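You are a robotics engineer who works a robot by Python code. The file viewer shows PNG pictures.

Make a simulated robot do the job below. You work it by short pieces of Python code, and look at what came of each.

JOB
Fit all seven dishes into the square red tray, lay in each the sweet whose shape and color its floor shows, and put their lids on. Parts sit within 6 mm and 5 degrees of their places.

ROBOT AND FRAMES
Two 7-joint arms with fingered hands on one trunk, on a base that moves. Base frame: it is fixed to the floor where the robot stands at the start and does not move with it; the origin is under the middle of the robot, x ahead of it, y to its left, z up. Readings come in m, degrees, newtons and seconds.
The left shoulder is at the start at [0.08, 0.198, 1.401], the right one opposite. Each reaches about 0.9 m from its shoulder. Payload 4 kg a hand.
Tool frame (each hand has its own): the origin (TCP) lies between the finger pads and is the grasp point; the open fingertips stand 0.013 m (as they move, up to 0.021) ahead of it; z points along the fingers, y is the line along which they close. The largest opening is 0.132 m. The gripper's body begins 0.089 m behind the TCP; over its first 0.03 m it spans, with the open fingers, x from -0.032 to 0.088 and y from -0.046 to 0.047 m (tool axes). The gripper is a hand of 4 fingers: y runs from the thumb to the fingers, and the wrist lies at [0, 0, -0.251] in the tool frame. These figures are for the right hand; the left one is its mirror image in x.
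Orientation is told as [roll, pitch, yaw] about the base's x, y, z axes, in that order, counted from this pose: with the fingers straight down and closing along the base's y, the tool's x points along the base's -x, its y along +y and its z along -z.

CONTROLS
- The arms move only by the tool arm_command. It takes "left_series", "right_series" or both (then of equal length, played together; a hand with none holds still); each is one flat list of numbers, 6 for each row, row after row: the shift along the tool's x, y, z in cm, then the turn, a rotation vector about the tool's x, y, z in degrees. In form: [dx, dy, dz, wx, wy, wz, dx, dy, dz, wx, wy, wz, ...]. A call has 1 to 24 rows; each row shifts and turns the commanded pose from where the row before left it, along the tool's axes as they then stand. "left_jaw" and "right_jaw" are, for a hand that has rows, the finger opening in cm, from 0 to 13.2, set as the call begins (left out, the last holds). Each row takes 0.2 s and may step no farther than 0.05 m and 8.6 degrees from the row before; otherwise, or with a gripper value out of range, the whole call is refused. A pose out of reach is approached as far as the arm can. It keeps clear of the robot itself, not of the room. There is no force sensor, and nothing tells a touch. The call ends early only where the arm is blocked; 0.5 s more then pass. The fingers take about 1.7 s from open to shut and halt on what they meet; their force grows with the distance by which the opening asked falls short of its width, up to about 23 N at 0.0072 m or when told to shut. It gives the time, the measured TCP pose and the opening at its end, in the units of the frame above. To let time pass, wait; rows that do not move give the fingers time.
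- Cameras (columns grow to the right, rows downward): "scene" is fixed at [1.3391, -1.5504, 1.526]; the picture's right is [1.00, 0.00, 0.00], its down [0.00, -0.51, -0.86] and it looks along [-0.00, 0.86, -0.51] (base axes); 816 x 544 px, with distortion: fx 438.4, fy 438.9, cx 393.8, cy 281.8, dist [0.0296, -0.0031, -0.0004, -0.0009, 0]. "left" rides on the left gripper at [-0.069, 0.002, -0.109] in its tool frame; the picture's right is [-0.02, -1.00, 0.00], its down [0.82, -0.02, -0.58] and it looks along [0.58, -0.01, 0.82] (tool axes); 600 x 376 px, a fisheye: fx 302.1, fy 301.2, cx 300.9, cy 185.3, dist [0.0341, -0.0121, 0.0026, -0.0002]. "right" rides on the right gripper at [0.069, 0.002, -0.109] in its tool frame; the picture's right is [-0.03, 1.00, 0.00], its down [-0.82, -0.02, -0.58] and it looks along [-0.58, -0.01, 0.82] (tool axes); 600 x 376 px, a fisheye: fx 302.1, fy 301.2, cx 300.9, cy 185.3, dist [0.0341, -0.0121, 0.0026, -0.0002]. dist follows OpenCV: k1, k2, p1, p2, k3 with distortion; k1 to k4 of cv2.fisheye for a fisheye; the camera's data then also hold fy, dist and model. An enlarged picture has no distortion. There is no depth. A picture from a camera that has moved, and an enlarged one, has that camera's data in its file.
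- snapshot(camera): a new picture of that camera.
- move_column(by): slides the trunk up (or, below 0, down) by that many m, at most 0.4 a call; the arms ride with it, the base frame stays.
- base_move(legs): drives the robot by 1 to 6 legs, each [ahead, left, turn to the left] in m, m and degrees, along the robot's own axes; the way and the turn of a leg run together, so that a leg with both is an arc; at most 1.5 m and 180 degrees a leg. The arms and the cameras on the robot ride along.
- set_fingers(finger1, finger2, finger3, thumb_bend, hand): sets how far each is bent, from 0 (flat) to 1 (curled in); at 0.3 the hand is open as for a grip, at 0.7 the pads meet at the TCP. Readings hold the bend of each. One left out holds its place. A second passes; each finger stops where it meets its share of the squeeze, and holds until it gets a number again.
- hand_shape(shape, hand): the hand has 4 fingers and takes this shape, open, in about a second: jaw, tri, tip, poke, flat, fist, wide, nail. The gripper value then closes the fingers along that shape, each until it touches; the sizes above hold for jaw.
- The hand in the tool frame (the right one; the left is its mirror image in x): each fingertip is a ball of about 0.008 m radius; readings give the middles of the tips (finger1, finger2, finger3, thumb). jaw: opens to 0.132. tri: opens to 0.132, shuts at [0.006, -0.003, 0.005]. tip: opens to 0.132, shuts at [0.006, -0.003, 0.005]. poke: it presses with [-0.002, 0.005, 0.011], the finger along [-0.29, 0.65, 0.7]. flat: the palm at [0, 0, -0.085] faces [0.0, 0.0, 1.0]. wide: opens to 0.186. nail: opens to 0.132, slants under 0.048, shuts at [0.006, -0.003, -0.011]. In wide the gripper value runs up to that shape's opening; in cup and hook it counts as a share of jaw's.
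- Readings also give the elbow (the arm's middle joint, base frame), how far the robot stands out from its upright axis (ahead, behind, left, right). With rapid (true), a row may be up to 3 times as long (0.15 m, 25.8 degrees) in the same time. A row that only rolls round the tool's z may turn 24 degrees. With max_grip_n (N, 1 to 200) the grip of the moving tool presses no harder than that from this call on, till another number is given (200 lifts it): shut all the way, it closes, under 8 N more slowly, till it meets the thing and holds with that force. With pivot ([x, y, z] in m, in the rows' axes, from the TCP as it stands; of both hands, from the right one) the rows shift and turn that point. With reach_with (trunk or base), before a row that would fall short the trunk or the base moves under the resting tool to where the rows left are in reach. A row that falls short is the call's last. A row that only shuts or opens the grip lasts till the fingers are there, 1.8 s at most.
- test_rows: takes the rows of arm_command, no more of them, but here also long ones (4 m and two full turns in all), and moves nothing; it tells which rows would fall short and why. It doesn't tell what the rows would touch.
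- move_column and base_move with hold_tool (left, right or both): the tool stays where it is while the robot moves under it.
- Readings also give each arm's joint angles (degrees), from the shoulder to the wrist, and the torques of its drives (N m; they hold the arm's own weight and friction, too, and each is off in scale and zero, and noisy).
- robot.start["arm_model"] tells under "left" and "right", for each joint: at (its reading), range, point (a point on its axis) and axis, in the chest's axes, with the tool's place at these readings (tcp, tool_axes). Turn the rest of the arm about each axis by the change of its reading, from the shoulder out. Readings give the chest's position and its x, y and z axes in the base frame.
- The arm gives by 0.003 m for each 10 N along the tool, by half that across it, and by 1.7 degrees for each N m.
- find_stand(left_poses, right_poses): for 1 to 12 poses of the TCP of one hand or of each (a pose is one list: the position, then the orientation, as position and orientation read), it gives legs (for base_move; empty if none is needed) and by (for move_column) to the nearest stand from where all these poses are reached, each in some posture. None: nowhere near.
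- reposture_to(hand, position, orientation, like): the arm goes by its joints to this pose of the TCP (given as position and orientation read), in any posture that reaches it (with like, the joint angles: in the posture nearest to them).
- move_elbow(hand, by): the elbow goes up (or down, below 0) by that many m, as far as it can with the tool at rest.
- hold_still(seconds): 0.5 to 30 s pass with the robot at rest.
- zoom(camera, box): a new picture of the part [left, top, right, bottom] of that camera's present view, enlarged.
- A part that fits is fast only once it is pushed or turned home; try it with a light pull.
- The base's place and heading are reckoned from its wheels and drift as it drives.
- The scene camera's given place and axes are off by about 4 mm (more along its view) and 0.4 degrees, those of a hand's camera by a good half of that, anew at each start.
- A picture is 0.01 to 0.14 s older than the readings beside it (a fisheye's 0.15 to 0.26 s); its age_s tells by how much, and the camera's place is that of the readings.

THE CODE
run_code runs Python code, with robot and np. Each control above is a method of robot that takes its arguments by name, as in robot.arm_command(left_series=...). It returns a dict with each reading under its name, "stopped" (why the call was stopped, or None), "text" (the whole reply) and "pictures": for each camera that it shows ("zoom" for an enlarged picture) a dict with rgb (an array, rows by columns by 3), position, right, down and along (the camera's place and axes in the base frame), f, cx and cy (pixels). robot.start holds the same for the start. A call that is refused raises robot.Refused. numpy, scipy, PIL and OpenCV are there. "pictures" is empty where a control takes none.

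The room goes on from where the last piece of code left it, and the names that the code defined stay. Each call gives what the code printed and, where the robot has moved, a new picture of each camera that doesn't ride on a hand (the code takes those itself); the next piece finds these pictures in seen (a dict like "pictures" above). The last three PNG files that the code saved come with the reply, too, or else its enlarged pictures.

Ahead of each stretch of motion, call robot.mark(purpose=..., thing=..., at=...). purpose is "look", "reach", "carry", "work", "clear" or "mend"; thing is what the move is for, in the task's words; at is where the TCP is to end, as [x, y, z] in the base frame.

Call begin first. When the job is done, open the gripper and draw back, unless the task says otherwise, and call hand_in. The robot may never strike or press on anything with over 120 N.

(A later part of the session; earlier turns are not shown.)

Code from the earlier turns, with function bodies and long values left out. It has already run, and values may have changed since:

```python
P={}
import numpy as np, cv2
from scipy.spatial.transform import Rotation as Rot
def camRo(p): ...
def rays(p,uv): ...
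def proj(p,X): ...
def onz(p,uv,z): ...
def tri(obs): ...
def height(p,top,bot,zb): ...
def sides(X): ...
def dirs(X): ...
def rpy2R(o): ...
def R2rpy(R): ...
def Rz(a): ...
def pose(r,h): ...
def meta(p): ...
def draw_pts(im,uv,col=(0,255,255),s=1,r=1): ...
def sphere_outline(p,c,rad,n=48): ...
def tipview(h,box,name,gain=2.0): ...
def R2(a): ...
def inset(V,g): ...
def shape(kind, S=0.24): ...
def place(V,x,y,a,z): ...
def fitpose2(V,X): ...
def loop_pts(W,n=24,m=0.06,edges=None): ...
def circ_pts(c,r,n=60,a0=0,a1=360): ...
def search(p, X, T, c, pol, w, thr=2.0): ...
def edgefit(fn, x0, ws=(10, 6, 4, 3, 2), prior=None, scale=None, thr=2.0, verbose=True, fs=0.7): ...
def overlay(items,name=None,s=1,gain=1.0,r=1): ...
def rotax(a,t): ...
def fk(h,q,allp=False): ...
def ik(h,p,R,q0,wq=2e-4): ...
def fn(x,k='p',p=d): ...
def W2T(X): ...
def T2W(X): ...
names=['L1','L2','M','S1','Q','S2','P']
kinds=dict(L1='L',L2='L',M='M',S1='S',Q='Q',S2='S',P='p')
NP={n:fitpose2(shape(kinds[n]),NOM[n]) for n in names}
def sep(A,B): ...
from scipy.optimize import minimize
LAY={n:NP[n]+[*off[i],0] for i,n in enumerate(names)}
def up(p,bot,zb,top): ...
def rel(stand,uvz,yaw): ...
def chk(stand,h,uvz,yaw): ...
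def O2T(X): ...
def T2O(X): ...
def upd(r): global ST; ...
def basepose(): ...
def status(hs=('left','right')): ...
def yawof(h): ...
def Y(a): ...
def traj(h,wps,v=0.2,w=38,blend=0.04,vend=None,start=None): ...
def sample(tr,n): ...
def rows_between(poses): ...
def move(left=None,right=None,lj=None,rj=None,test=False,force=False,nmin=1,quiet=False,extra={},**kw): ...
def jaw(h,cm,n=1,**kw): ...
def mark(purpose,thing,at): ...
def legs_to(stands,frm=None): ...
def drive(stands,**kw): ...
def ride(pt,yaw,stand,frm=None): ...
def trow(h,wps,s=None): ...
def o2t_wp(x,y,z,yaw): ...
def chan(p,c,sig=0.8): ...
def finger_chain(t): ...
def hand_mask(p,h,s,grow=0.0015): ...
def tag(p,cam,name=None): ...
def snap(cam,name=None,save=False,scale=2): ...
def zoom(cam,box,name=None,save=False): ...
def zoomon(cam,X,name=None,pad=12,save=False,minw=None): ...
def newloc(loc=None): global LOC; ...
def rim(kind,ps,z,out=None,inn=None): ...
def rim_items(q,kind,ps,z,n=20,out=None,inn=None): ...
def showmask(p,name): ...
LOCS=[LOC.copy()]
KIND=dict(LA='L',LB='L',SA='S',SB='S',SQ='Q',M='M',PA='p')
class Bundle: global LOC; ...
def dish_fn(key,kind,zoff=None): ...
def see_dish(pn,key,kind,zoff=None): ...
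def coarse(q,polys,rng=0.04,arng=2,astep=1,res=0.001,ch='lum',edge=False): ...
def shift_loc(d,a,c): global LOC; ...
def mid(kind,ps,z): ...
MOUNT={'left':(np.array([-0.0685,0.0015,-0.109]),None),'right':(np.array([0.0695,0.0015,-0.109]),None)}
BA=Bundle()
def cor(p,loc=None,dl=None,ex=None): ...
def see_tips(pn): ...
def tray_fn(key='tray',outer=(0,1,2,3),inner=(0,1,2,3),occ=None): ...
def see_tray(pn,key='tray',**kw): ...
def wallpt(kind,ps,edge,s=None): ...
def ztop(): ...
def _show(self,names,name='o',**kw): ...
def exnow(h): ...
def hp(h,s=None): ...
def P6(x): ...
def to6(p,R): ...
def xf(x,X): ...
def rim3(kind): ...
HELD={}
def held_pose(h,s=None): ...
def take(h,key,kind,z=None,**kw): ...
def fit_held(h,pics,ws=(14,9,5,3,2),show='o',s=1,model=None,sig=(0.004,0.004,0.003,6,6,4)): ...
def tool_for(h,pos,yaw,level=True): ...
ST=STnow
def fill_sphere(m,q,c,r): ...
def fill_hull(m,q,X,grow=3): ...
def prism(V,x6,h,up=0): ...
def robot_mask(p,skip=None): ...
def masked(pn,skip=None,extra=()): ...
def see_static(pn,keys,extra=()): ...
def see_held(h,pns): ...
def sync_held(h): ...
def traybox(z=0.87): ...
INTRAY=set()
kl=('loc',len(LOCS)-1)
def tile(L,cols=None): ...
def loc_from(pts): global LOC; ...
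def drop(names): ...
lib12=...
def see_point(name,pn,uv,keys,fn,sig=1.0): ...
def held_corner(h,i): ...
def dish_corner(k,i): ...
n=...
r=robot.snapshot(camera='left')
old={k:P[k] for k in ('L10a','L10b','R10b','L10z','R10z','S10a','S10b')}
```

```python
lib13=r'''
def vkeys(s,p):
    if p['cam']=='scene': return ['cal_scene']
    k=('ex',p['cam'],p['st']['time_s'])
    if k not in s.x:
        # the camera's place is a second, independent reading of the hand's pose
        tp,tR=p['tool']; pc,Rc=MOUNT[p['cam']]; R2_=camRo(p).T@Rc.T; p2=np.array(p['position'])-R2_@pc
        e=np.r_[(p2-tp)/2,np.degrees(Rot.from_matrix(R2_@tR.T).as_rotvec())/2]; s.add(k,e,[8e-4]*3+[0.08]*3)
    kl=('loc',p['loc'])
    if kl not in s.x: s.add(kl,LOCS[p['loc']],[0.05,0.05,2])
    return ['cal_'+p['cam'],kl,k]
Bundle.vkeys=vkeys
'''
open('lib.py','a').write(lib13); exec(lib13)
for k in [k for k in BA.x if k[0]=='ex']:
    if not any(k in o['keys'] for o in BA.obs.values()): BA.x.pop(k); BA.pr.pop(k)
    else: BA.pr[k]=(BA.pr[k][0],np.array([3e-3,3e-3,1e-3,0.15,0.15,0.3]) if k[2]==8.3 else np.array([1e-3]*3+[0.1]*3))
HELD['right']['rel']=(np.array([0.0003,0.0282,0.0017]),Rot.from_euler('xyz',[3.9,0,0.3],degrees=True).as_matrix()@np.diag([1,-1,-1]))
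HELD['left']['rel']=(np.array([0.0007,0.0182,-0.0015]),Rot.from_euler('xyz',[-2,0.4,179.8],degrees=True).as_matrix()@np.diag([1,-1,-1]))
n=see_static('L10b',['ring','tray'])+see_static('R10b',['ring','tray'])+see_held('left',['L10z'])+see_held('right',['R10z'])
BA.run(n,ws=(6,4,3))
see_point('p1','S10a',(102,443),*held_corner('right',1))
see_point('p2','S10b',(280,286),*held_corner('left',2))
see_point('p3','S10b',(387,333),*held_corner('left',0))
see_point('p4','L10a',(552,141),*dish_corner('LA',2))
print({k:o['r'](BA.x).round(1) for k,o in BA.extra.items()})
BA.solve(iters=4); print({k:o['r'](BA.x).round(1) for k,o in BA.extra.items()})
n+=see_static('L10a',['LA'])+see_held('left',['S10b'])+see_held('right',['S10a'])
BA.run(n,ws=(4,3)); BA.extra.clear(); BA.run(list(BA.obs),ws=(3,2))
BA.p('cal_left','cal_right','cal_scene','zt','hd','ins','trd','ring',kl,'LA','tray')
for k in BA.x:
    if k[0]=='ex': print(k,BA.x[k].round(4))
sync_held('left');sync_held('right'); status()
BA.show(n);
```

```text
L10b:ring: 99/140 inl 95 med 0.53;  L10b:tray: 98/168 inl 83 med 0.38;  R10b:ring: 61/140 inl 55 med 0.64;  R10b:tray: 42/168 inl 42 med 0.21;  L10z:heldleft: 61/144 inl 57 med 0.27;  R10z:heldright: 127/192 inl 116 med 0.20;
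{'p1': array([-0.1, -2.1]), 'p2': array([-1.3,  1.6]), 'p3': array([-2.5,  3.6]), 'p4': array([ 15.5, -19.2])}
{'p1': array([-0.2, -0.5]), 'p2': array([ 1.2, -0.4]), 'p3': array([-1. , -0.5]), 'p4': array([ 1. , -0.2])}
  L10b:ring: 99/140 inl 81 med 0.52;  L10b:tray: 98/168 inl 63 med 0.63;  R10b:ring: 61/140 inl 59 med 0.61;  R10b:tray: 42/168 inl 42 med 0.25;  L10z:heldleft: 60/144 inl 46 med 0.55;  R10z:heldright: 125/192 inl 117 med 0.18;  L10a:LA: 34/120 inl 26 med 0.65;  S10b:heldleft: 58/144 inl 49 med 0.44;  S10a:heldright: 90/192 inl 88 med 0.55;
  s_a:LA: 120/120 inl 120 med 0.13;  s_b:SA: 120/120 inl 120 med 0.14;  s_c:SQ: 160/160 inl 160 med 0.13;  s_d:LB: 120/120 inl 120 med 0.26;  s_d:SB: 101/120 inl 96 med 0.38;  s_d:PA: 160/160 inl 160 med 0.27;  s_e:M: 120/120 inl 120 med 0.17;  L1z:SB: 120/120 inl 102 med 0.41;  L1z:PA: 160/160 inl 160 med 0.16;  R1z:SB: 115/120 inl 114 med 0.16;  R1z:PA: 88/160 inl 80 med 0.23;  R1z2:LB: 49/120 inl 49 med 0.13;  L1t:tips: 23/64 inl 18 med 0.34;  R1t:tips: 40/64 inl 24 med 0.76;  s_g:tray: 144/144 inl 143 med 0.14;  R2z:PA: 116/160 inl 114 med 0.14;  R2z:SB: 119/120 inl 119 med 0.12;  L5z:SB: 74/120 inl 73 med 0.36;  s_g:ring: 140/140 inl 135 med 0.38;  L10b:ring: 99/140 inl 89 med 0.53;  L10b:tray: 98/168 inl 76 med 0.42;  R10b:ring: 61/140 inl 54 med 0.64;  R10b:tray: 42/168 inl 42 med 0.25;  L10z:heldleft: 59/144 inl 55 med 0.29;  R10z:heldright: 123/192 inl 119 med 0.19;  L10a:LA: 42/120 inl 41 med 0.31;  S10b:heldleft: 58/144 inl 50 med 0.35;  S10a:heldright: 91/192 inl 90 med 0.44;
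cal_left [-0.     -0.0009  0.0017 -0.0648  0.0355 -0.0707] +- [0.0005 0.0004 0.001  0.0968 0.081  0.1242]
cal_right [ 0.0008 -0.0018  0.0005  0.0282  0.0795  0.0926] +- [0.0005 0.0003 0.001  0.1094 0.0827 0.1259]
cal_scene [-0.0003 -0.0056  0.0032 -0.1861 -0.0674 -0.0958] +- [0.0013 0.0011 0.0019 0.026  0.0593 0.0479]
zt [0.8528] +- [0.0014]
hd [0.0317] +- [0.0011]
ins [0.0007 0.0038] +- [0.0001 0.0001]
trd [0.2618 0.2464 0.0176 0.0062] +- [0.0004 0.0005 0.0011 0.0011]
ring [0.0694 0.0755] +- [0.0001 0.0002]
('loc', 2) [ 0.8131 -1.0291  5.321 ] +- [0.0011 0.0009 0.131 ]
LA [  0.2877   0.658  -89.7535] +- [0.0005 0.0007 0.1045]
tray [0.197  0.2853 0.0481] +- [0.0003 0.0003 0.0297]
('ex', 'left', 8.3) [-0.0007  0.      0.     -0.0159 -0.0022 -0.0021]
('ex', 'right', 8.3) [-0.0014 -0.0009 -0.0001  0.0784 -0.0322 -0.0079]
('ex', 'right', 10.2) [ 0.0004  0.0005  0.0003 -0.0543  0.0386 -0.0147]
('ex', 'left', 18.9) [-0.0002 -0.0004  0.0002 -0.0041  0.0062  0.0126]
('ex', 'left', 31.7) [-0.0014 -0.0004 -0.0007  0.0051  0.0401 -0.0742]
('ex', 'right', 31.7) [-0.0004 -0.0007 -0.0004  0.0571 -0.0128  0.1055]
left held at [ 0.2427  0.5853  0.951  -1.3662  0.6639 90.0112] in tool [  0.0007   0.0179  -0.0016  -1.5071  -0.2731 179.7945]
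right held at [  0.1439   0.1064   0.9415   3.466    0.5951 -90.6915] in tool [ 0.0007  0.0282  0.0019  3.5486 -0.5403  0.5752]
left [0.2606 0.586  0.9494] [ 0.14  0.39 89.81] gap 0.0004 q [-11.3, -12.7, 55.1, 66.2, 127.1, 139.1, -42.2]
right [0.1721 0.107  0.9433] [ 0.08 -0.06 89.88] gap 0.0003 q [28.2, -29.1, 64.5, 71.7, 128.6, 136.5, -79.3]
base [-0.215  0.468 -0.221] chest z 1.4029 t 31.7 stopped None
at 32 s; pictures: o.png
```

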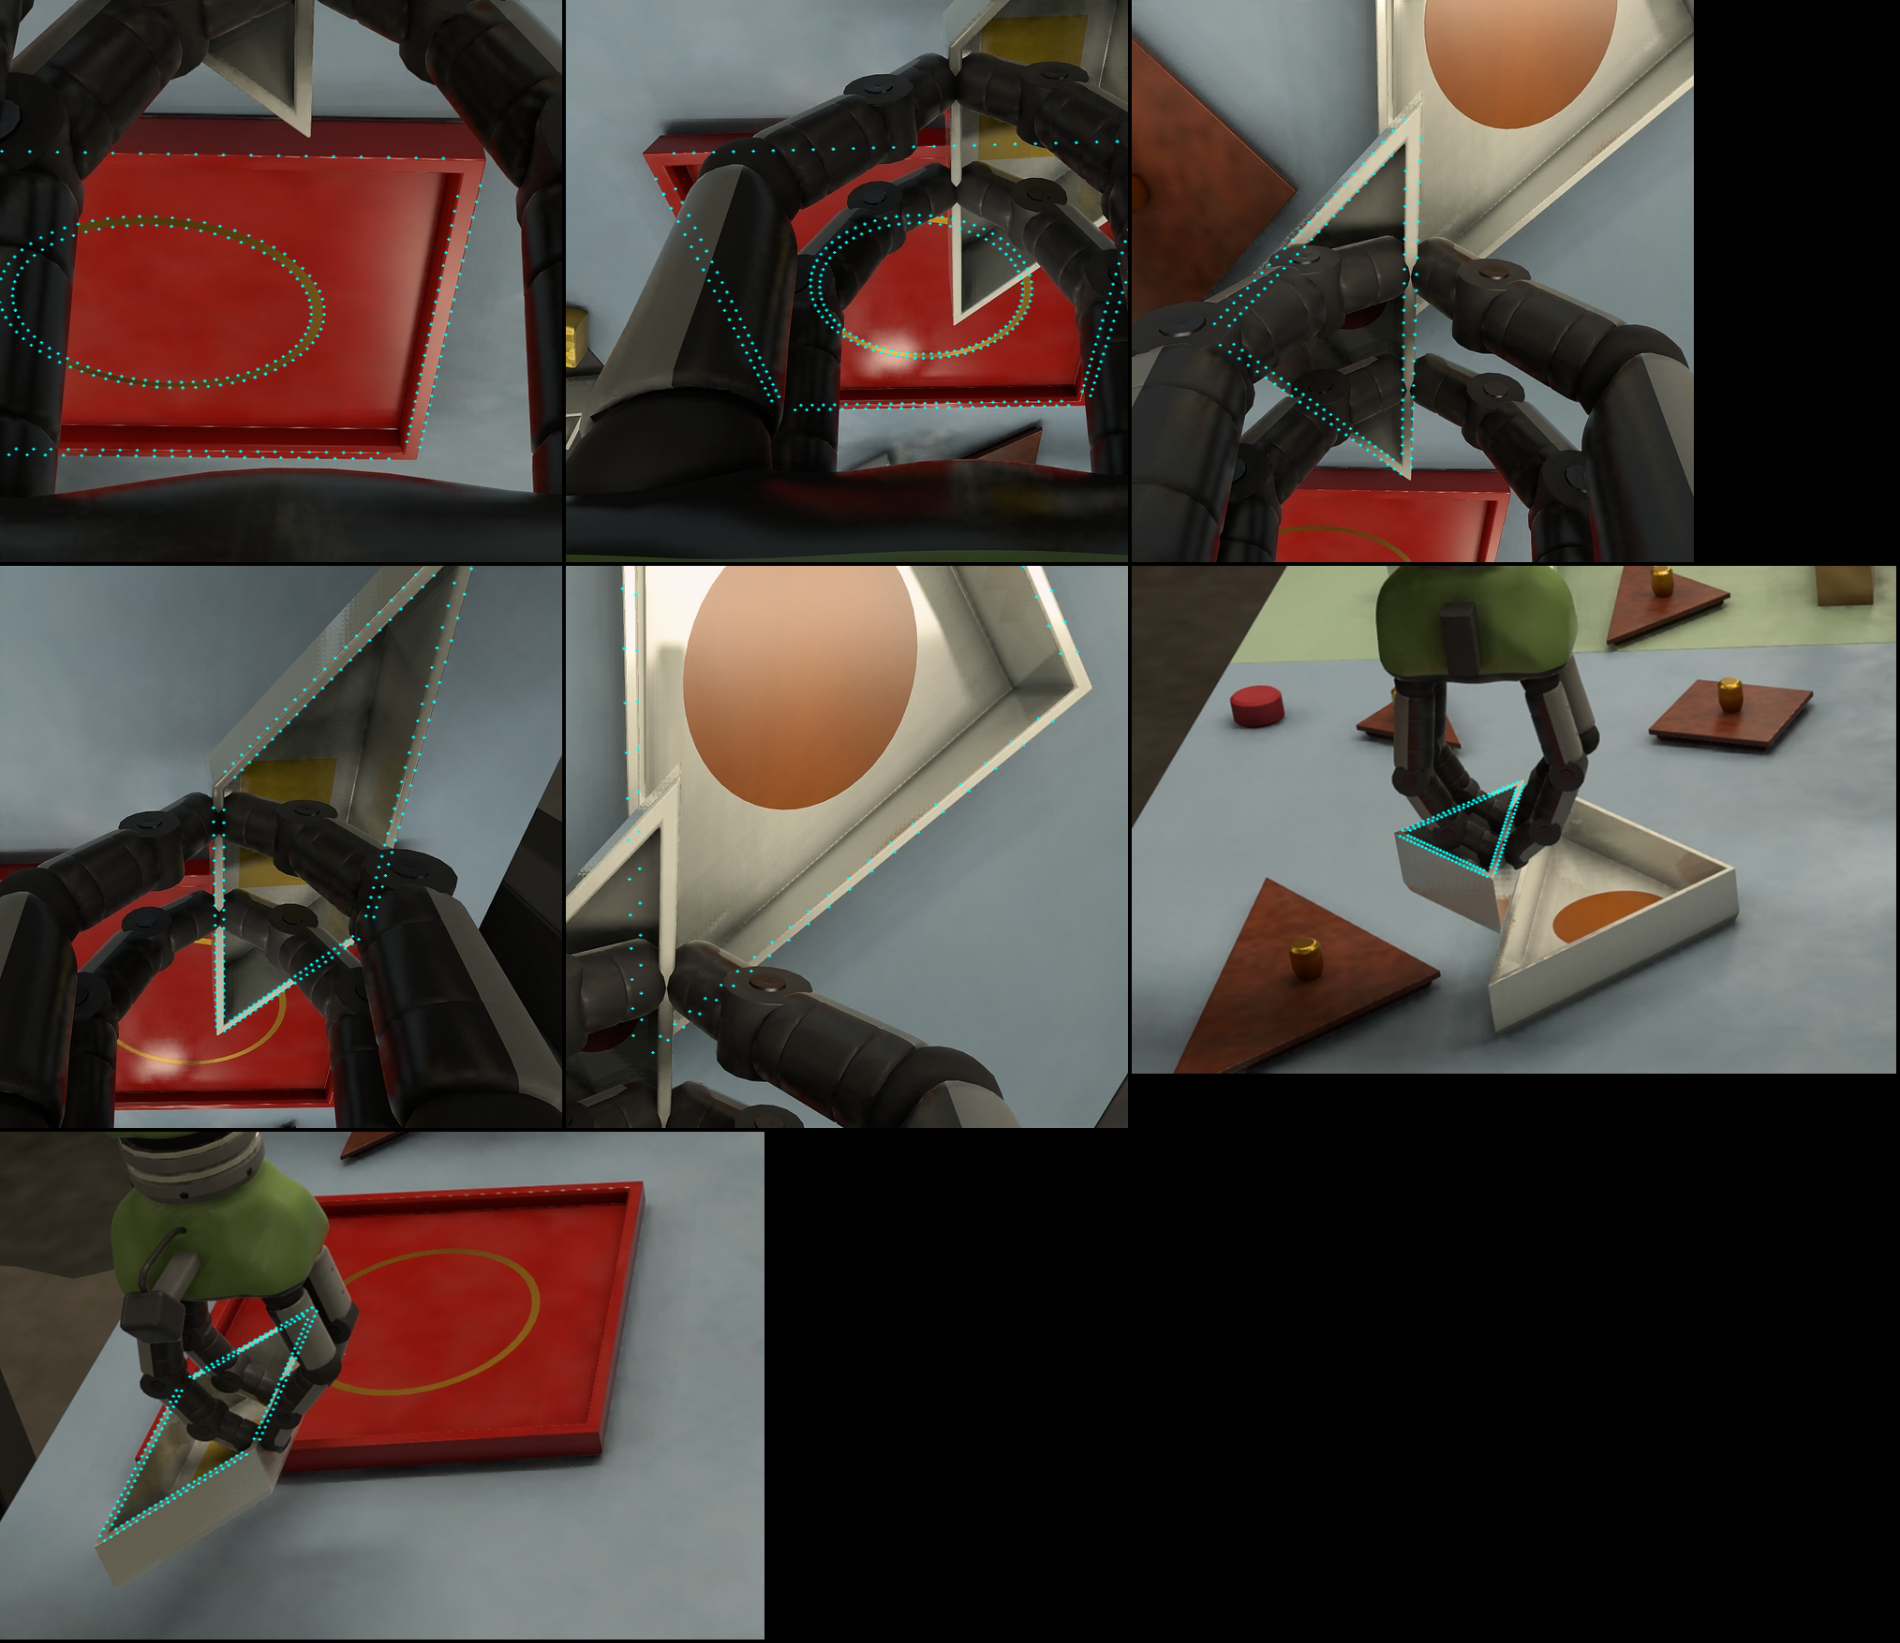

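```python
BA.show(['L10a:LA'],s=2,r=2); print(proj(BA.pic(P['L10a']),dish_corner('LA',2)[1](BA.x)))
```

```text
[[561.7439 130.0279]]
at 32 s; pictures: o.png
```

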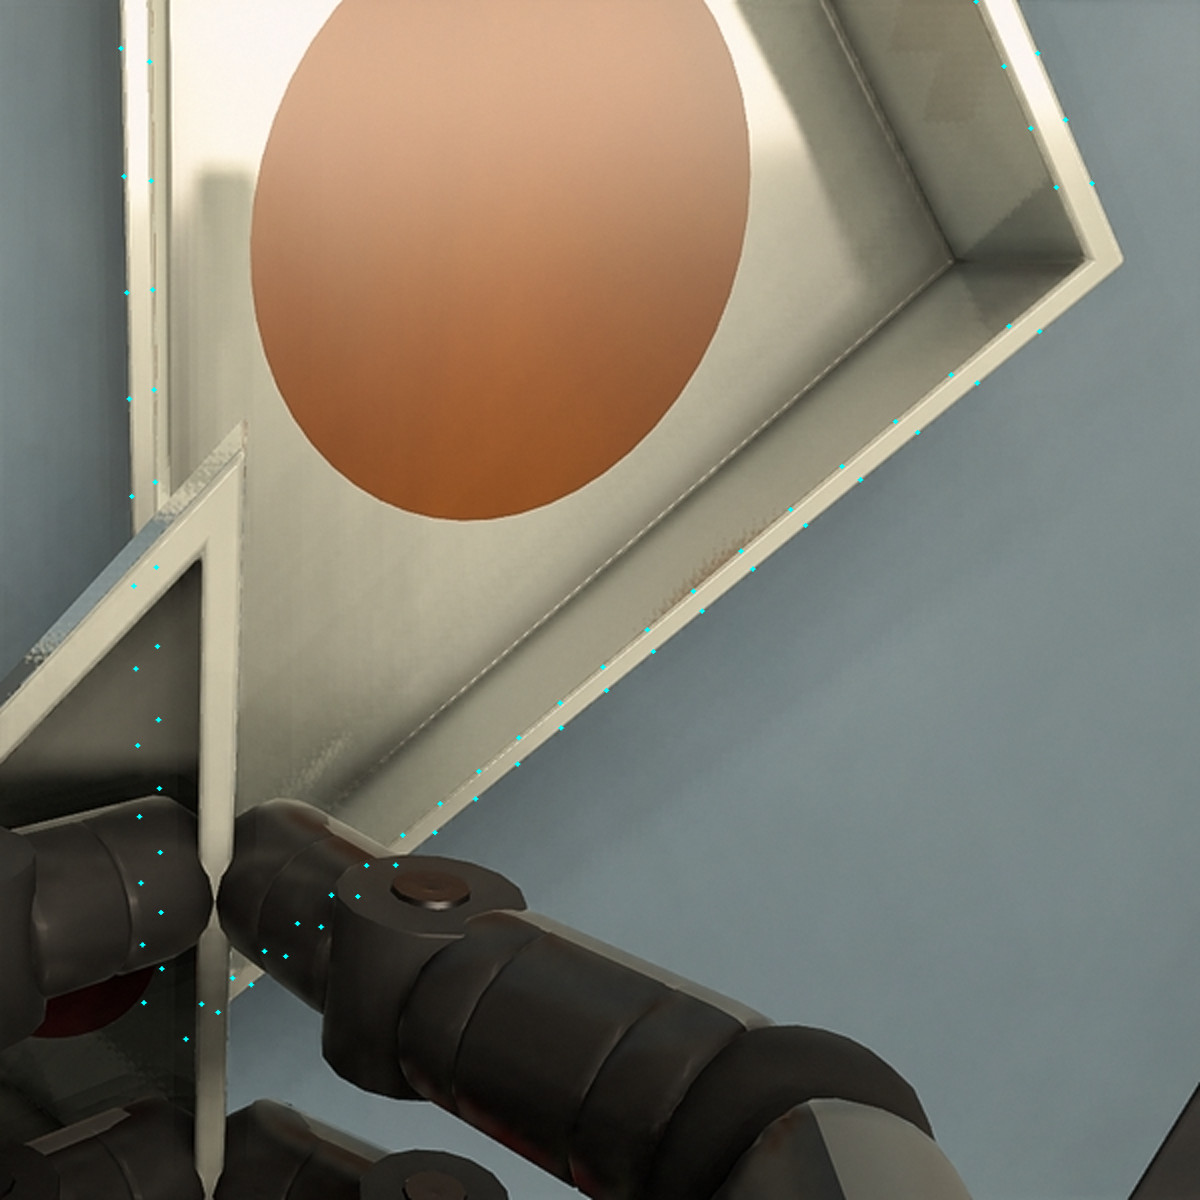

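```python
lib14=r'''
def move(left=None,right=None,lj=None,rj=None,test=False,force=False,nmin=1,quiet=False,extra={},settle=0,**kw):
    trs={h:traj(h,w_,**kw) for h,w_ in (('left',left),('right',right)) if w_ is not None}
    n=max(nmin,max(int(np.ceil((len(t[0])-1)*0.02/0.2)) for t in trs.values()))
    rows={h:rows_between(sample(t,n))+[0.]*6*settle for h,t in trs.items()}
    tr={h+'_series':rows_between(sample(t,min(n,24))) for h,t in trs.items()}; n+=settle
    txt=robot.test_rows(**tr)['text']; ok='every row is in reach' in txt and 'fall short' not in txt
    if test or not ok: print(n,'rows:','in reach' if ok else ' | '.join(l for l in txt.split('\n') if 'fingertips' not in l)[:900])
    if test: return ok
    if not ok and not force: raise RuntimeError('not in reach')
    parts=int(np.ceil(n/24)); cut=np.linspace(0,n,parts+1).round().astype(int)
    for k in range(parts):
        a={h+'_series':r[cut[k]*6:cut[k+1]*6] for h,r in rows.items()}
        if lj is not None: a['left_jaw']=lj
        if rj is not None: a['right_jaw']=rj
        r=upd(robot.arm_command(**a,**extra))
        if r['stopped']: print('STOPPED',r['stopped']); status(); raise RuntimeError('stopped')
    if not quiet: status(tuple(trs))
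    return r
def slot(n):
    t=BA.x['tray']; L=LAY[n]; return np.r_[R2(t[2])@L[:2]+t[:2],L[2]+t[2]]
def zin(): return ztop()+BA.x['trd'][3]
def dishprisms(but=()):
    return [prism(shape(KIND[k]),[*BA.x[k][:2],zin(),0,0,BA.x[k][2]],0.031) for k in INTRAY if k not in but]
def tn(): return f"{ST['time_s']:.1f}"
def look_tray(h,held=True,box=(130,0,470,340),free=None,show=True,scene=True,keys=None,ws=(7,5,3,2)):
    t=tn(); a=f'{h}{t}'; zoom(h,box,a); pns=[a]
    if scene:
        X=np.vstack([traybox(0.85),traybox(0.9),[hp(h)[0]]]); zoomon('scene',X,'s'+t); pns.append('s'+t)
    n=[]
    for pn in pns:
        n+=see_static(pn,['tray','ring'],extra=dishprisms())
        n+=see_static(pn,sorted(INTRAY) if keys is None else keys)
    if held: n+=see_held(h,pns)
    fr=[('ex',h,ST['time_s']),('loc',len(LOCS)-1)]+([('held',h,ST['time_s'])] if held else [])
    for w in ws[:-1]: BA.match(n,w); BA.solve(fr,2)
    BA.run(n,ws=ws[-1:],free=free)
    if held: sync_held(h)
    if show: BA.show(n)
    return n
'''
open('lib.py','a').write(lib14); exec(lib14)
tg=slot('S2'); print(tg,zin())
p1,R1=tool_for('left',[*tg[:2],zin()+0.007],tg[2]); print(p1,R2rpy(R1))
mark('carry','small triangular dish',p1-[0,0,0.007])
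move(left=[([p1[0],p1[1]+0.03,0.94],R1),(p1,R1,0.1)],settle=2)
n=look_tray('left'); print(tg)
```

```text
[ 0.2374  0.2856 90.0481] 0.890659467503878
[0.2552 0.2863 0.8956] [ 1.5081 -0.2676 89.8356]
left [0.2567 0.2864 0.897 ] [ 1.2  -0.3  89.98] gap 0.0003 q [-43.9, 33.4, 16.3, 41.0, 144.1, 111.8, 7.2]
base [-0.215  0.467 -0.221] chest z 1.4042 t 34.4 stopped None
  left34.4:tray: 40/192 inl 36 med 0.54;  left34.4:ring: 31/140 inl 29 med 0.34;  s34.4:tray: 55/144 inl 55 med 0.20;  s34.4:ring: 59/140 inl 57 med 0.49;  left34.4:heldleft: 68/144 inl 67 med 0.20;  s34.4:heldleft: 78/144 inl 73 med 0.48;
left held at [ 0.238   0.2832  0.8976 -0.112   0.0005 90.0813] in tool [  0.0008   0.0179  -0.0011  -1.4172  -0.3155 179.8364]
[ 0.2374  0.2856 90.0481]
at 34 s; pictures: scene, o.png
```

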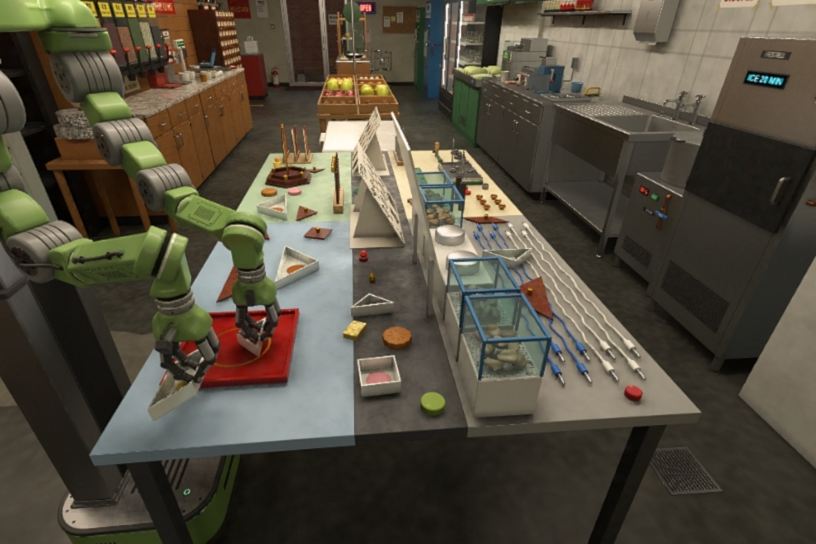

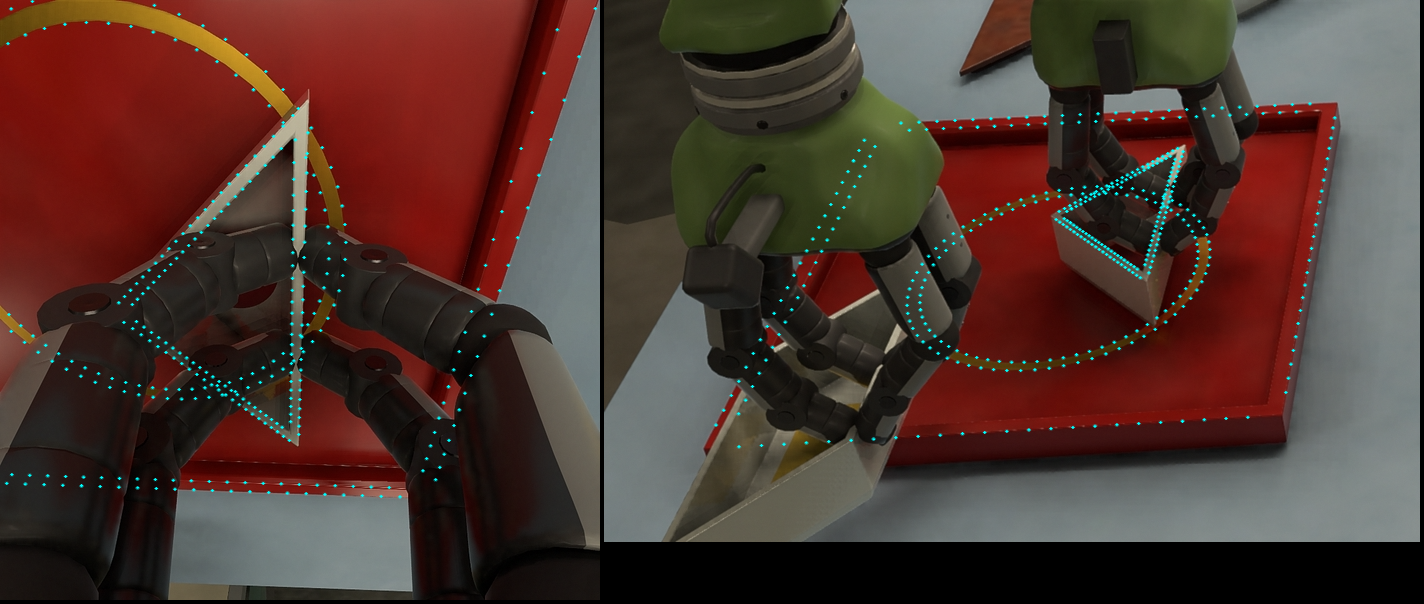

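```python
def seat(h,key,tg,z=None,press=0.0005,mid=None):
    z=zin() if z is None else z
    p1,R1=tool_for(h,[*tg[:2],z-press],tg[2]); p0=hp(h)[0]; dz=p0[2]-p1[2]
    w=[(p1+[0,0,dz-min(0.003,dz*0.4)],R1,0.03),(p1+[0,0,min(0.006,dz*0.3)],R1,0.06),(p1,R1,0.03)]
    move(**{h:w})
def placed(h,key,tg):
    """from now on the part counts as a new, resting thing"""
    k=key+'*'; KIND[k]=KIND[key]; BA.add(k,tg,[0.003,0.003,2]); INTRAY.add(k); HELD.pop(h); return k
seat('left','SB',tg)
mark('clear','small triangular dish',hp('left')[0]+[0,0,0.04])
jaw('left',0.8); placed('left','SB',tg)
gp,ga=wallpt('L',BA.x['LA'],0); ga+=180; print(gp,ga)
p0,R0_=hp('left')
mark('reach','large triangular dish',[*gp,ztop()])
move(left=[(p0+[0,0,0.028],R0_,0.1),([0.255,0.36,0.935],ga),([gp[0],gp[1]-0.03,0.935],ga),([*gp,ztop()+0.03],ga)],settle=1)
zoomon('scene',traybox(),'s'+tn()); n=see_static('s'+tn(),['SB*']); BA.run(n,ws=(6,4,2),free=['SB*']); print(BA.x['SB*']-slot('S2')); BA.show(n)
```

```text
left [0.2556 0.2871 0.8913] [ 1.2  -0.2  89.98] gap 0.0004 q [-43.8, 33.3, 15.6, 41.0, 144.8, 110.6, 7.7]
base [-0.215  0.467 -0.223] chest z 1.4043 t 35.5 stopped None
left gap 0.0077 bend [0.7, 0.69, 0.69, 0.68] None
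[0.2496 0.6575] 90.2271806261053
left [0.251  0.658  0.9136] [ 0.2  -0.1  89.98] gap 0.0095 q [-1.1, -14.6, 48.8, 70.7, 131.3, 132.6, -47.8]
base [-0.215  0.467 -0.223] chest z 1.4026 t 39.9 stopped None
  s39.9:SB*: 120/120 inl 120 med 0.16;
[-0.0018  0.0023  0.5249]
at 40 s; pictures: scene, o.png
```

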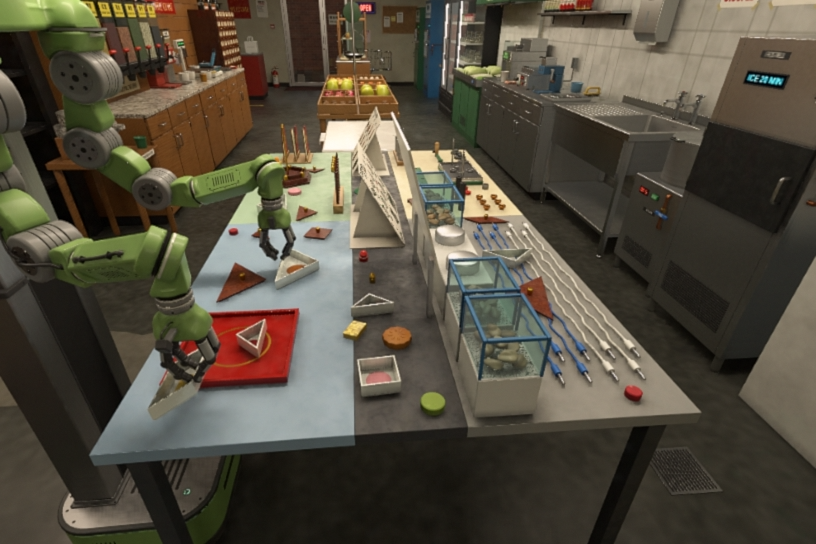

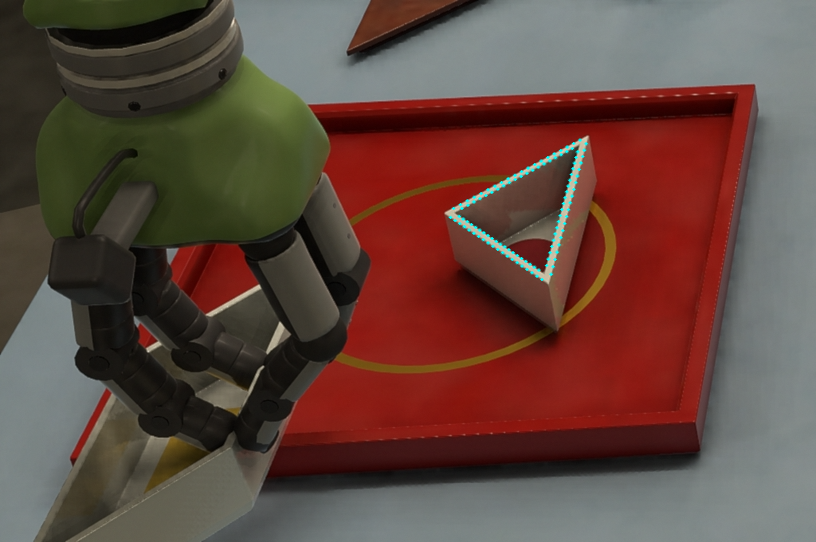

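```python
tg=slot('P'); print(tg,held_pose('right')); tg[2]-=180
p1,R1=tool_for('right',[*tg[:2],zin()+0.039],tg[2]); print(p1,R2rpy(R1))
mark('carry','parallelogram dish',p1-[0,0,0.039])
move(right=[([p1[0]-0.01,p1[1]-0.05,0.942],R1),(p1,R1,0.1)],settle=2)
BA.pr['SB*']=(BA.pr['SB*'][0],np.array([0.02,0.02,5]))
n=look_tray('right',box=(170,0,560,340)); print(tg); print(BA.x['SB*']-slot('S2')); BA.p('zt','hd','trd','cal_left','cal_right')
```

```text
[ 0.2887  0.3166 90.0485] [  0.1433   0.106    0.9414   3.5486   0.5403 -90.7983]
[0.317  0.3176 0.9295] [ 3.554   0.5036 90.6561]
right [0.3181 0.3173 0.9302] [ 3.7   0.4  90.68] gap 0.0003 q [-5.9, 4.3, 44.6, 53.3, 130.1, 134.0, -44.4]
base [-0.215  0.467 -0.223] chest z 1.4044 t 42.9 stopped None
  right42.9:tray: 37/168 inl 37 med 0.36;  right42.9:ring: 61/140 inl 58 med 0.38;  right42.9:SB*: 25/120 inl 24 med 0.44;  s42.9:tray: 116/144 inl 113 med 0.12;  s42.9:ring: 105/140 inl 105 med 0.30;  s42.9:SB*: 72/120 inl 67 med 0.22;  right42.9:heldright: 126/192 inl 123 med 0.34;  s42.9:heldright: 112/192 inl 112 med 0.16;
right held at [  0.2881   0.3164   0.9281  -0.0259   0.1413 -89.968 ] in tool [ 0.0005  0.0282  0.0028  3.5964 -0.6431  0.6287]
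[  0.2887   0.3166 -89.9515]
[-0.0013  0.0004  0.5169]
zt [0.8513] +- [0.0009]
hd [0.033] +- [0.0006]
trd [0.2616 0.2459 0.019  0.0075] +- [0.0004 0.0004 0.0006 0.0006]
cal_left [ 0.0003 -0.001   0.0022 -0.0826  0.0258 -0.0991] +- [0.0004 0.0004 0.0009 0.0896 0.0715 0.1185]
cal_right [ 0.0004 -0.0018  0.0012 -0.0036  0.0548  0.1035] +- [0.0005 0.0003 0.0008 0.0763 0.0725 0.1146]
at 43 s; pictures: scene, o.png
```

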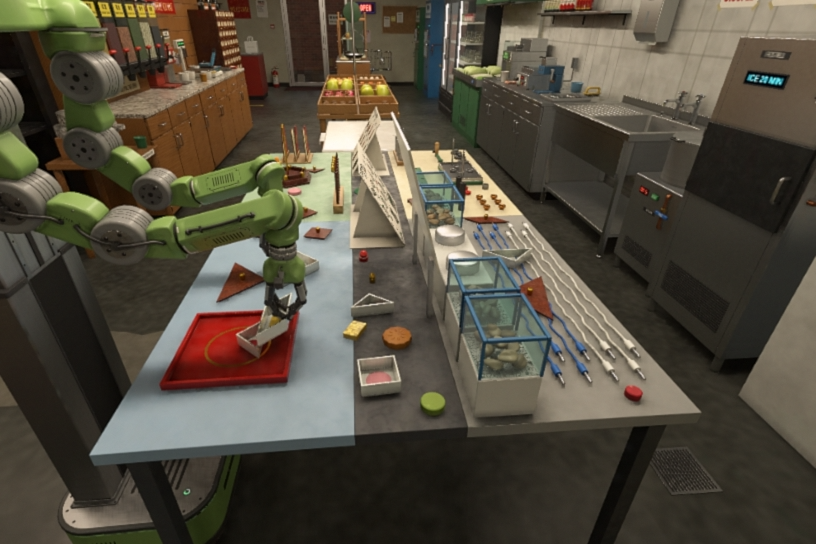

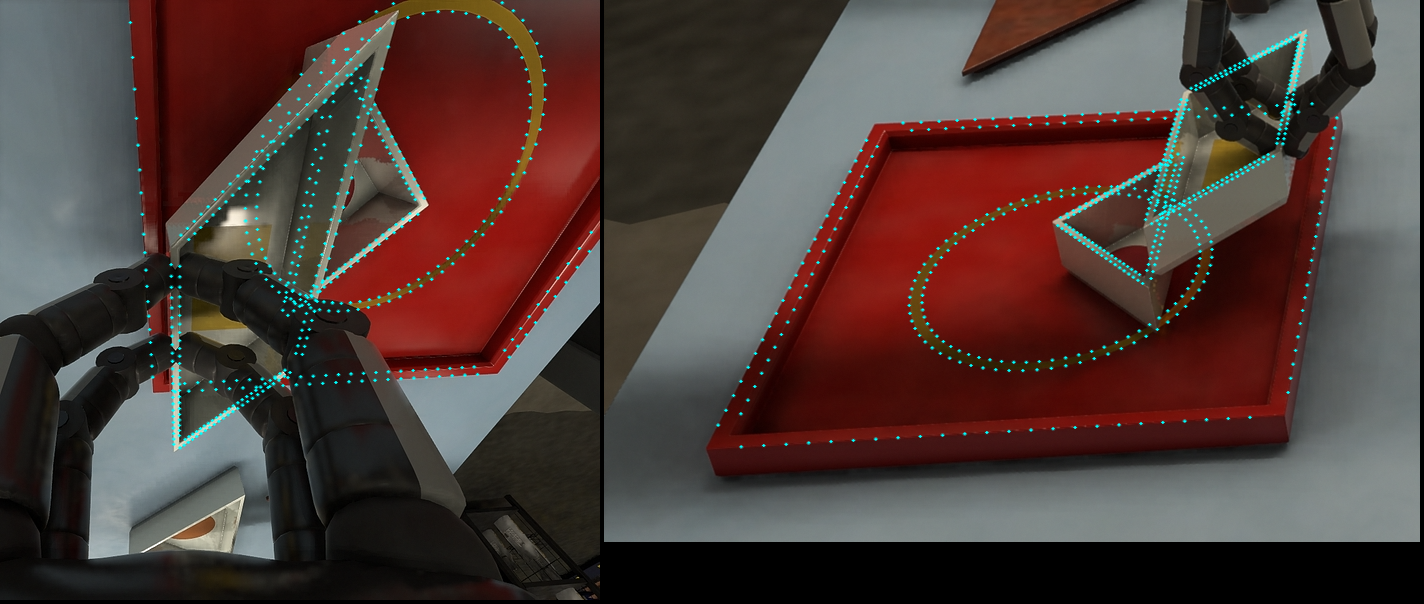

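```python
lib15=r'''
SLOTOF={}
def intray(x):
    t=BA.x['tray']; return np.r_[(x[:2]-t[:2])@R2(t[2]),x[2]-t[2]]
def relayout(verbose=True):
    ins=BA.x['ins'][0]; tin=BA.x['trd'][1]; fixed={s:intray(BA.x[k]) for k,s in SLOTOF.items()}
    cur={n:fixed.get(n,NP[n]) for n in names}; polys={n:place(inset(shape(kinds[n]),ins),*cur[n],0)[:,:2] for n in names}
    A=[];b=[];lab=[]
    for i,n in enumerate(names):
        for ax in (0,1):
            for sg in (1,-1):
                row=np.zeros(14); row[2*i+ax]=sg; A.append(row); b.append(tin/2-np.max(sg*polys[n][:,ax])); lab.append((n,'wall'+'uv'[ax]+'-+'[sg>0]))
        for j in range(i+1,7):
            s,nn=sep(polys[n],polys[names[j]])
            if s<0.02: row=np.zeros(14); row[2*i:2*i+2]=nn; row[2*j:2*j+2]=-nn; A.append(row); b.append(s); lab.append((n,names[j]))
    A=np.array(A); b=np.array(b)*1e3; fr=np.repeat([n not in fixed for n in names],2); act=np.abs(A[:,fr]).sum(1)>0; x=np.zeros(14)
    if fr.any():
        o=minimize(lambda z:np.log(np.sum(np.exp(-(b[act]-A[act][:,fr]@z)*2.0))),np.zeros(fr.sum())); x[fr]=o.x
    for i,n in enumerate(names):
        if n not in fixed: LAY[n]=NP[n]+[*x[2*i:2*i+2]*1e-3,0]
    if verbose:
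        print('offsets',{n:((fixed[n] if n in fixed else LAY[n])[:2]-NP[n][:2]).__mul__(1e3).round(1).tolist() for n in names})
        print('gaps',[(l[0]+'|'+l[1],round(float(g),1)) for l,g in zip(lab,b-A@x) if g<3.6])
def near(a,ref): return ref+(a-ref+180)%360-180
'''
open('lib.py','a').write(lib15); exec(lib15)
SLOTOF['SB*']='S2'; relayout()
tg=slot('P'); tg[2]-=180
seat('right','PA',tg)
zoom('right',[170,0,560,340],'rchk'); fit_held('right',[P['rchk']],show=None,ws=(6,4,2)); print(tg,zin())
mark('clear','parallelogram dish',hp('right')[0]+[0,0,0.04])
jaw('right',1.0); k=placed('right','PA',tg); SLOTOF[k]='P'
```

```text
offsets {'L1': [-1.7, -0.2], 'L2': [-1.8, 1.6], 'M': [1.0, -1.0], 'S1': [-1.6, -1.5], 'Q': [-0.9, -1.0], 'S2': [-0.9, 0.7], 'P': [0.9, 1.2]}
gaps [('L1|wallu-', 1.9), ('L1|L2', 2.6), ('L1|S1', 2.4), ('L1|Q', 2.6), ('L1|S2', 2.3), ('L2|wallu-', 2.9), ('L2|wallv+', 2.0), ('L2|Q', 2.7), ('L2|S2', 2.2), ('L2|P', 3.6), ('M|wallu+', 2.7), ('M|wallv-', 2.7), ('M|Q', 2.7), ('M|P', 3.0), ('S1|wallu-', 3.0), ('S1|wallv-', 2.2), ('S1|Q', 2.2), ('Q|wallv-', 2.9), ('Q|S2', 2.4), ('S2|P', 2.7), ('P|wallu+', 2.8), ('P|wallv+', 3.4)]
right [0.3161 0.3178 0.8944] [ 3.7   0.5  90.75] gap 0.0003 q [-6.0, 6.4, 37.9, 53.2, 135.2, 126.2, -39.2]
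base [-0.216  0.467 -0.25 ] chest z 1.4044 t 44.4 stopped None
  fit: 132/192 pts, inl 123, med 0.15px
right held at [  0.288    0.3169   0.8933  -0.1785  -0.7394 -89.5025] in tool [0.0003 0.0278 0.002  3.4801 0.1441 0.2832]
[  0.2879   0.3166 -89.9515] 0.891855608379069
right gap 0.0092 bend [0.67, 0.67, 0.67, 0.67] None
at 46 s; pictures: scene, 180_zoom.png
```

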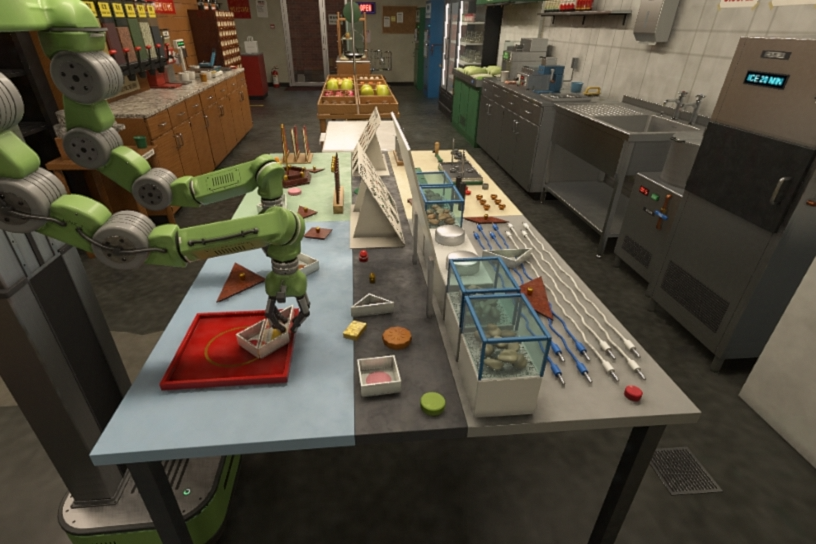

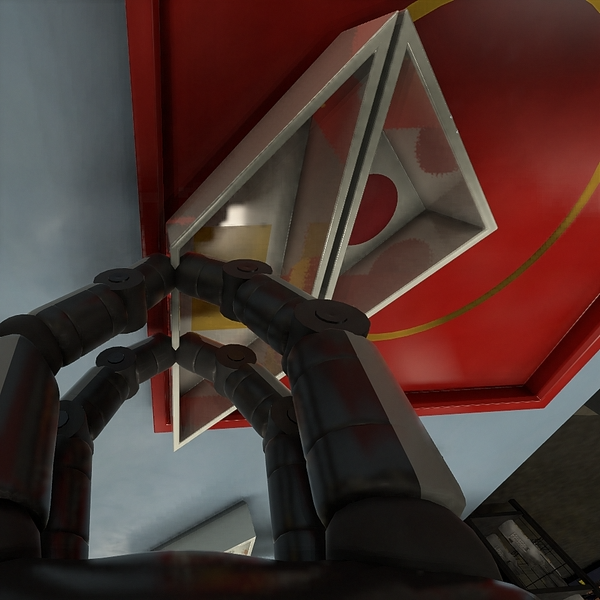

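```python
a='left'+tn(); zoom('left',[200,0,480,340],a); n=see_static(a,['LA']); BA.run(n,ws=(8,5,3,2),free=[('ex','left',ST['time_s']),'LA'])
gp,ga=wallpt('L',BA.x['LA'],0); ga+=180; print(gp,ga,hp('left')[0],ztop())
p0,R0_=hp('right')
mark('reach','large triangular dish',[*gp,ztop()-0.004])
move(left=[([*gp,ztop()+0.02],ga,0.02),([*gp,ztop()-0.004],ga,0.02)],right=[(p0+[0,0,0.03],R0_,0.1),([0.345,0.2,0.935],94),([0.37,0.01,0.93],94.75)],rj=1.8)
jaw('left',0); take('left','LA','L'); print(ST['left_fingertips'])
mark('carry','large triangular dish',[0.077,0.285,0.89])
move(left=[([*gp,ztop()+0.015],ga)],v=0.06,settle=1); print(ST['left_fingertips'])
a='left'+tn(); zoom('left',[200,0,500,340],a); zoomon('scene',xf(held_pose('left'),rim3('L')[0]),'s'+tn()); fit_held('left',[P[a],masked('s'+tn(),'left')],ws=(20,12,6,3,2))
zoomon('scene',traybox(),'st'+tn()); n=see_static('st'+tn(),['SB*','PA*']); BA.run(n,ws=(6,4,2),free=['SB*','PA*']); relayout(); print(BA.x['PA*']); BA.show(n,'o2');
```

```text
left45.9:LA: 70/120 inl 65 med 0.34;
[0.2497 0.6576] 90.23254754800915 [0.2496 0.6581 0.9133] 0.8843211509738983
left [0.2496 0.6581 0.8813] [-0.3   0.   90.45] gap 0.0095 q [-1.3, -13.2, 43.0, 70.9, 136.1, 124.9, -42.3]
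right [0.3703 0.0102 0.9285] [-0.1   0.1  94.65] gap 0.0178 q [27.3, 35.1, 23.9, 32.5, 143.9, 111.2, -68.0]
base [-0.216  0.467 -0.25 ] chest z 1.4022 t 49.2 stopped None
left gap 0.0022 bend [0.71, 0.71, 0.7, 0.69] None
[[-0.0182, 0.0068, 0.0056], [0.0181, 0.007, 0.0039], [0.0177, -0.0076, 0.0052], [-0.0184, -0.0076, 0.0033]]
left [0.2504 0.6566 0.9001] [-0.1   0.3  90.35] gap 0.0021 q [-1.1, -13.9, 46.0, 71.1, 133.8, 129.3, -45.1]
base [-0.216  0.467 -0.25 ] chest z 1.4022 t 51.5 stopped None
[[-0.0179, 0.0064, 0.0034], [0.0177, 0.0056, 0.0041], [0.0183, -0.0067, 0.0044], [-0.0177, -0.0065, 0.0044]]
  fit: 118/288 pts, inl 111, med 0.13px
left held at [  0.2885   0.6587   0.8985  -7.469   -0.9824 -89.5885] in tool [-0.0015 -0.0387  0.0013 -7.484   0.6639 -0.0641]
  st51.5:SB*: 40/120 inl 40 med 0.14;  st51.5:PA*: 0/160 inl 0 med -1.00;
offsets {'L1': [-1.7, -0.2], 'L2': [-1.7, 1.6], 'M': [1.0, -1.0], 'S1': [-1.6, -1.5], 'Q': [-0.9, -1.0], 'S2': [-0.9, 0.7], 'P': [0.9, 1.2]}
gaps [('L1|wallu-', 1.9), ('L1|L2', 2.6), ('L1|S1', 2.4), ('L1|Q', 2.6), ('L1|S2', 2.3), ('L2|wallu-', 2.9), ('L2|wallv+', 2.0), ('L2|Q', 2.7), ('L2|S2', 2.2), ('L2|P', 3.5), ('M|wallu+', 2.7), ('M|wallv-', 2.7), ('M|Q', 2.7), ('M|P', 3.0), ('S1|wallu-', 3.0), ('S1|wallv-', 2.1), ('S1|Q', 2.2), ('Q|wallv-', 2.9), ('Q|S2', 2.4), ('S2|P', 2.6), ('P|wallu+', 2.8), ('P|wallv+', 3.4)]
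[  0.2879   0.3166 -89.9515]
at 52 s; pictures: scene, o.png, o2.png
```

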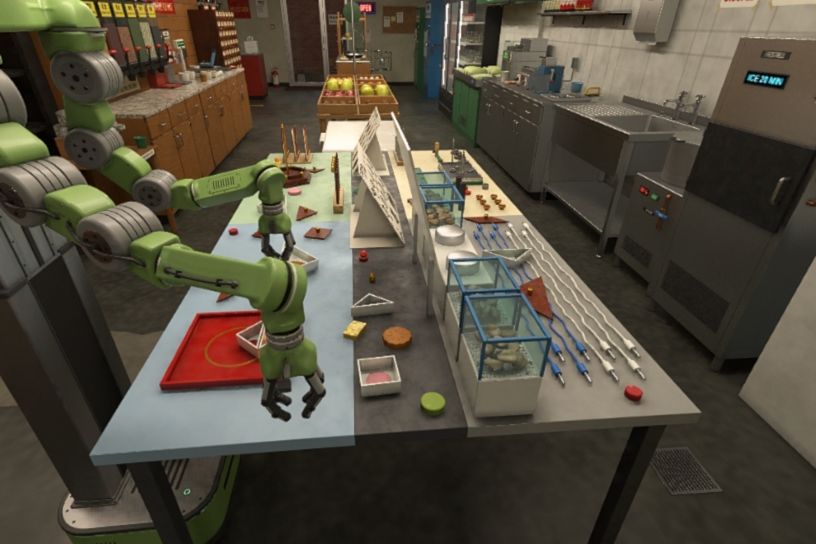

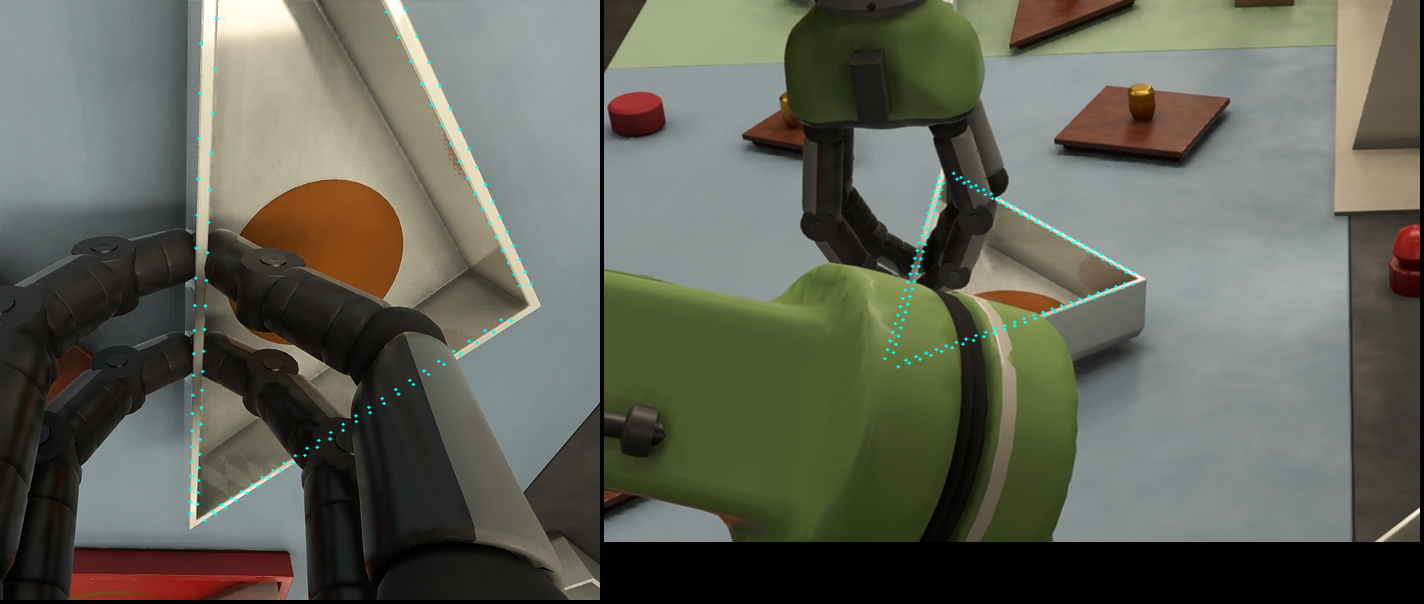

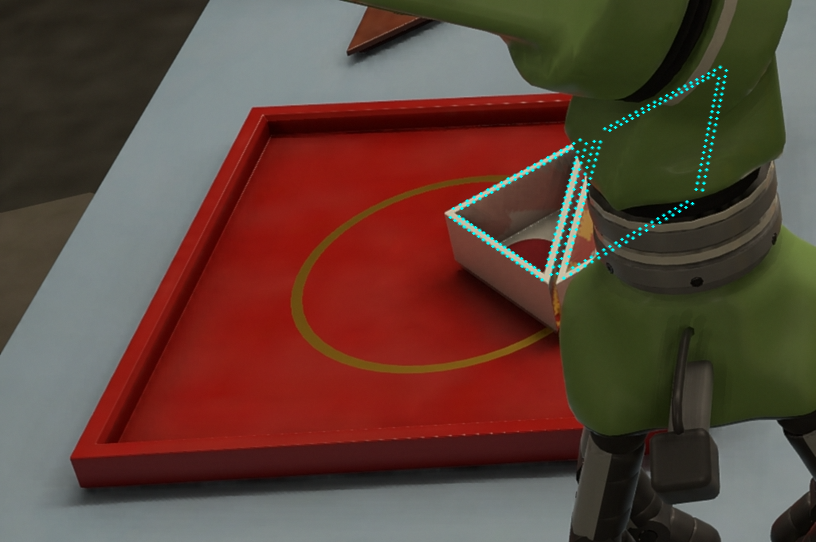

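```python
tg=slot('L1'); print(tg)
p1,R1=tool_for('left',[0.16,0.50,0.955],tg[2]); print(p1,R2rpy(R1))
move(left=[([0.245,0.65,0.935],R1,0.1),(p1,R1)],v=0.15,settle=1); print(ST['left_fingertips'])
a='left'+tn(); zoom('left',[200,0,500,340],a); fit_held('left',[P[a]],ws=(30,20,12,6,3,2),sig=(0.002,0.002,0.003,10,4,2))
```

```text
[  0.1153   0.2851 -89.9515]
[0.1214 0.4985 0.9512] [-7.4838 -0.6666 90.0714]
left [0.1222 0.5001 0.9496] [-7.2  -1.1  90.15] gap 0.0019 q [-37.1, -34.6, 51.0, 96.6, 122.6, 137.3, -16.9]
base [-0.216  0.467 -0.25 ] chest z 1.4023 t 53.9 stopped None
[[-0.0179, 0.0064, 0.0034], [0.0177, 0.0056, 0.0041], [0.0183, -0.0067, 0.0044], [-0.0177, -0.0065, 0.0044]]
  fit: 81/144 pts, inl 79, med 0.18px
left held at [  0.1598   0.5004   0.9534  -1.3371   0.5968 -89.9237] in tool [-0.0009 -0.0388  0.0018 -8.5001  0.4552 -0.0214]
at 54 s; pictures: scene, o.png
```

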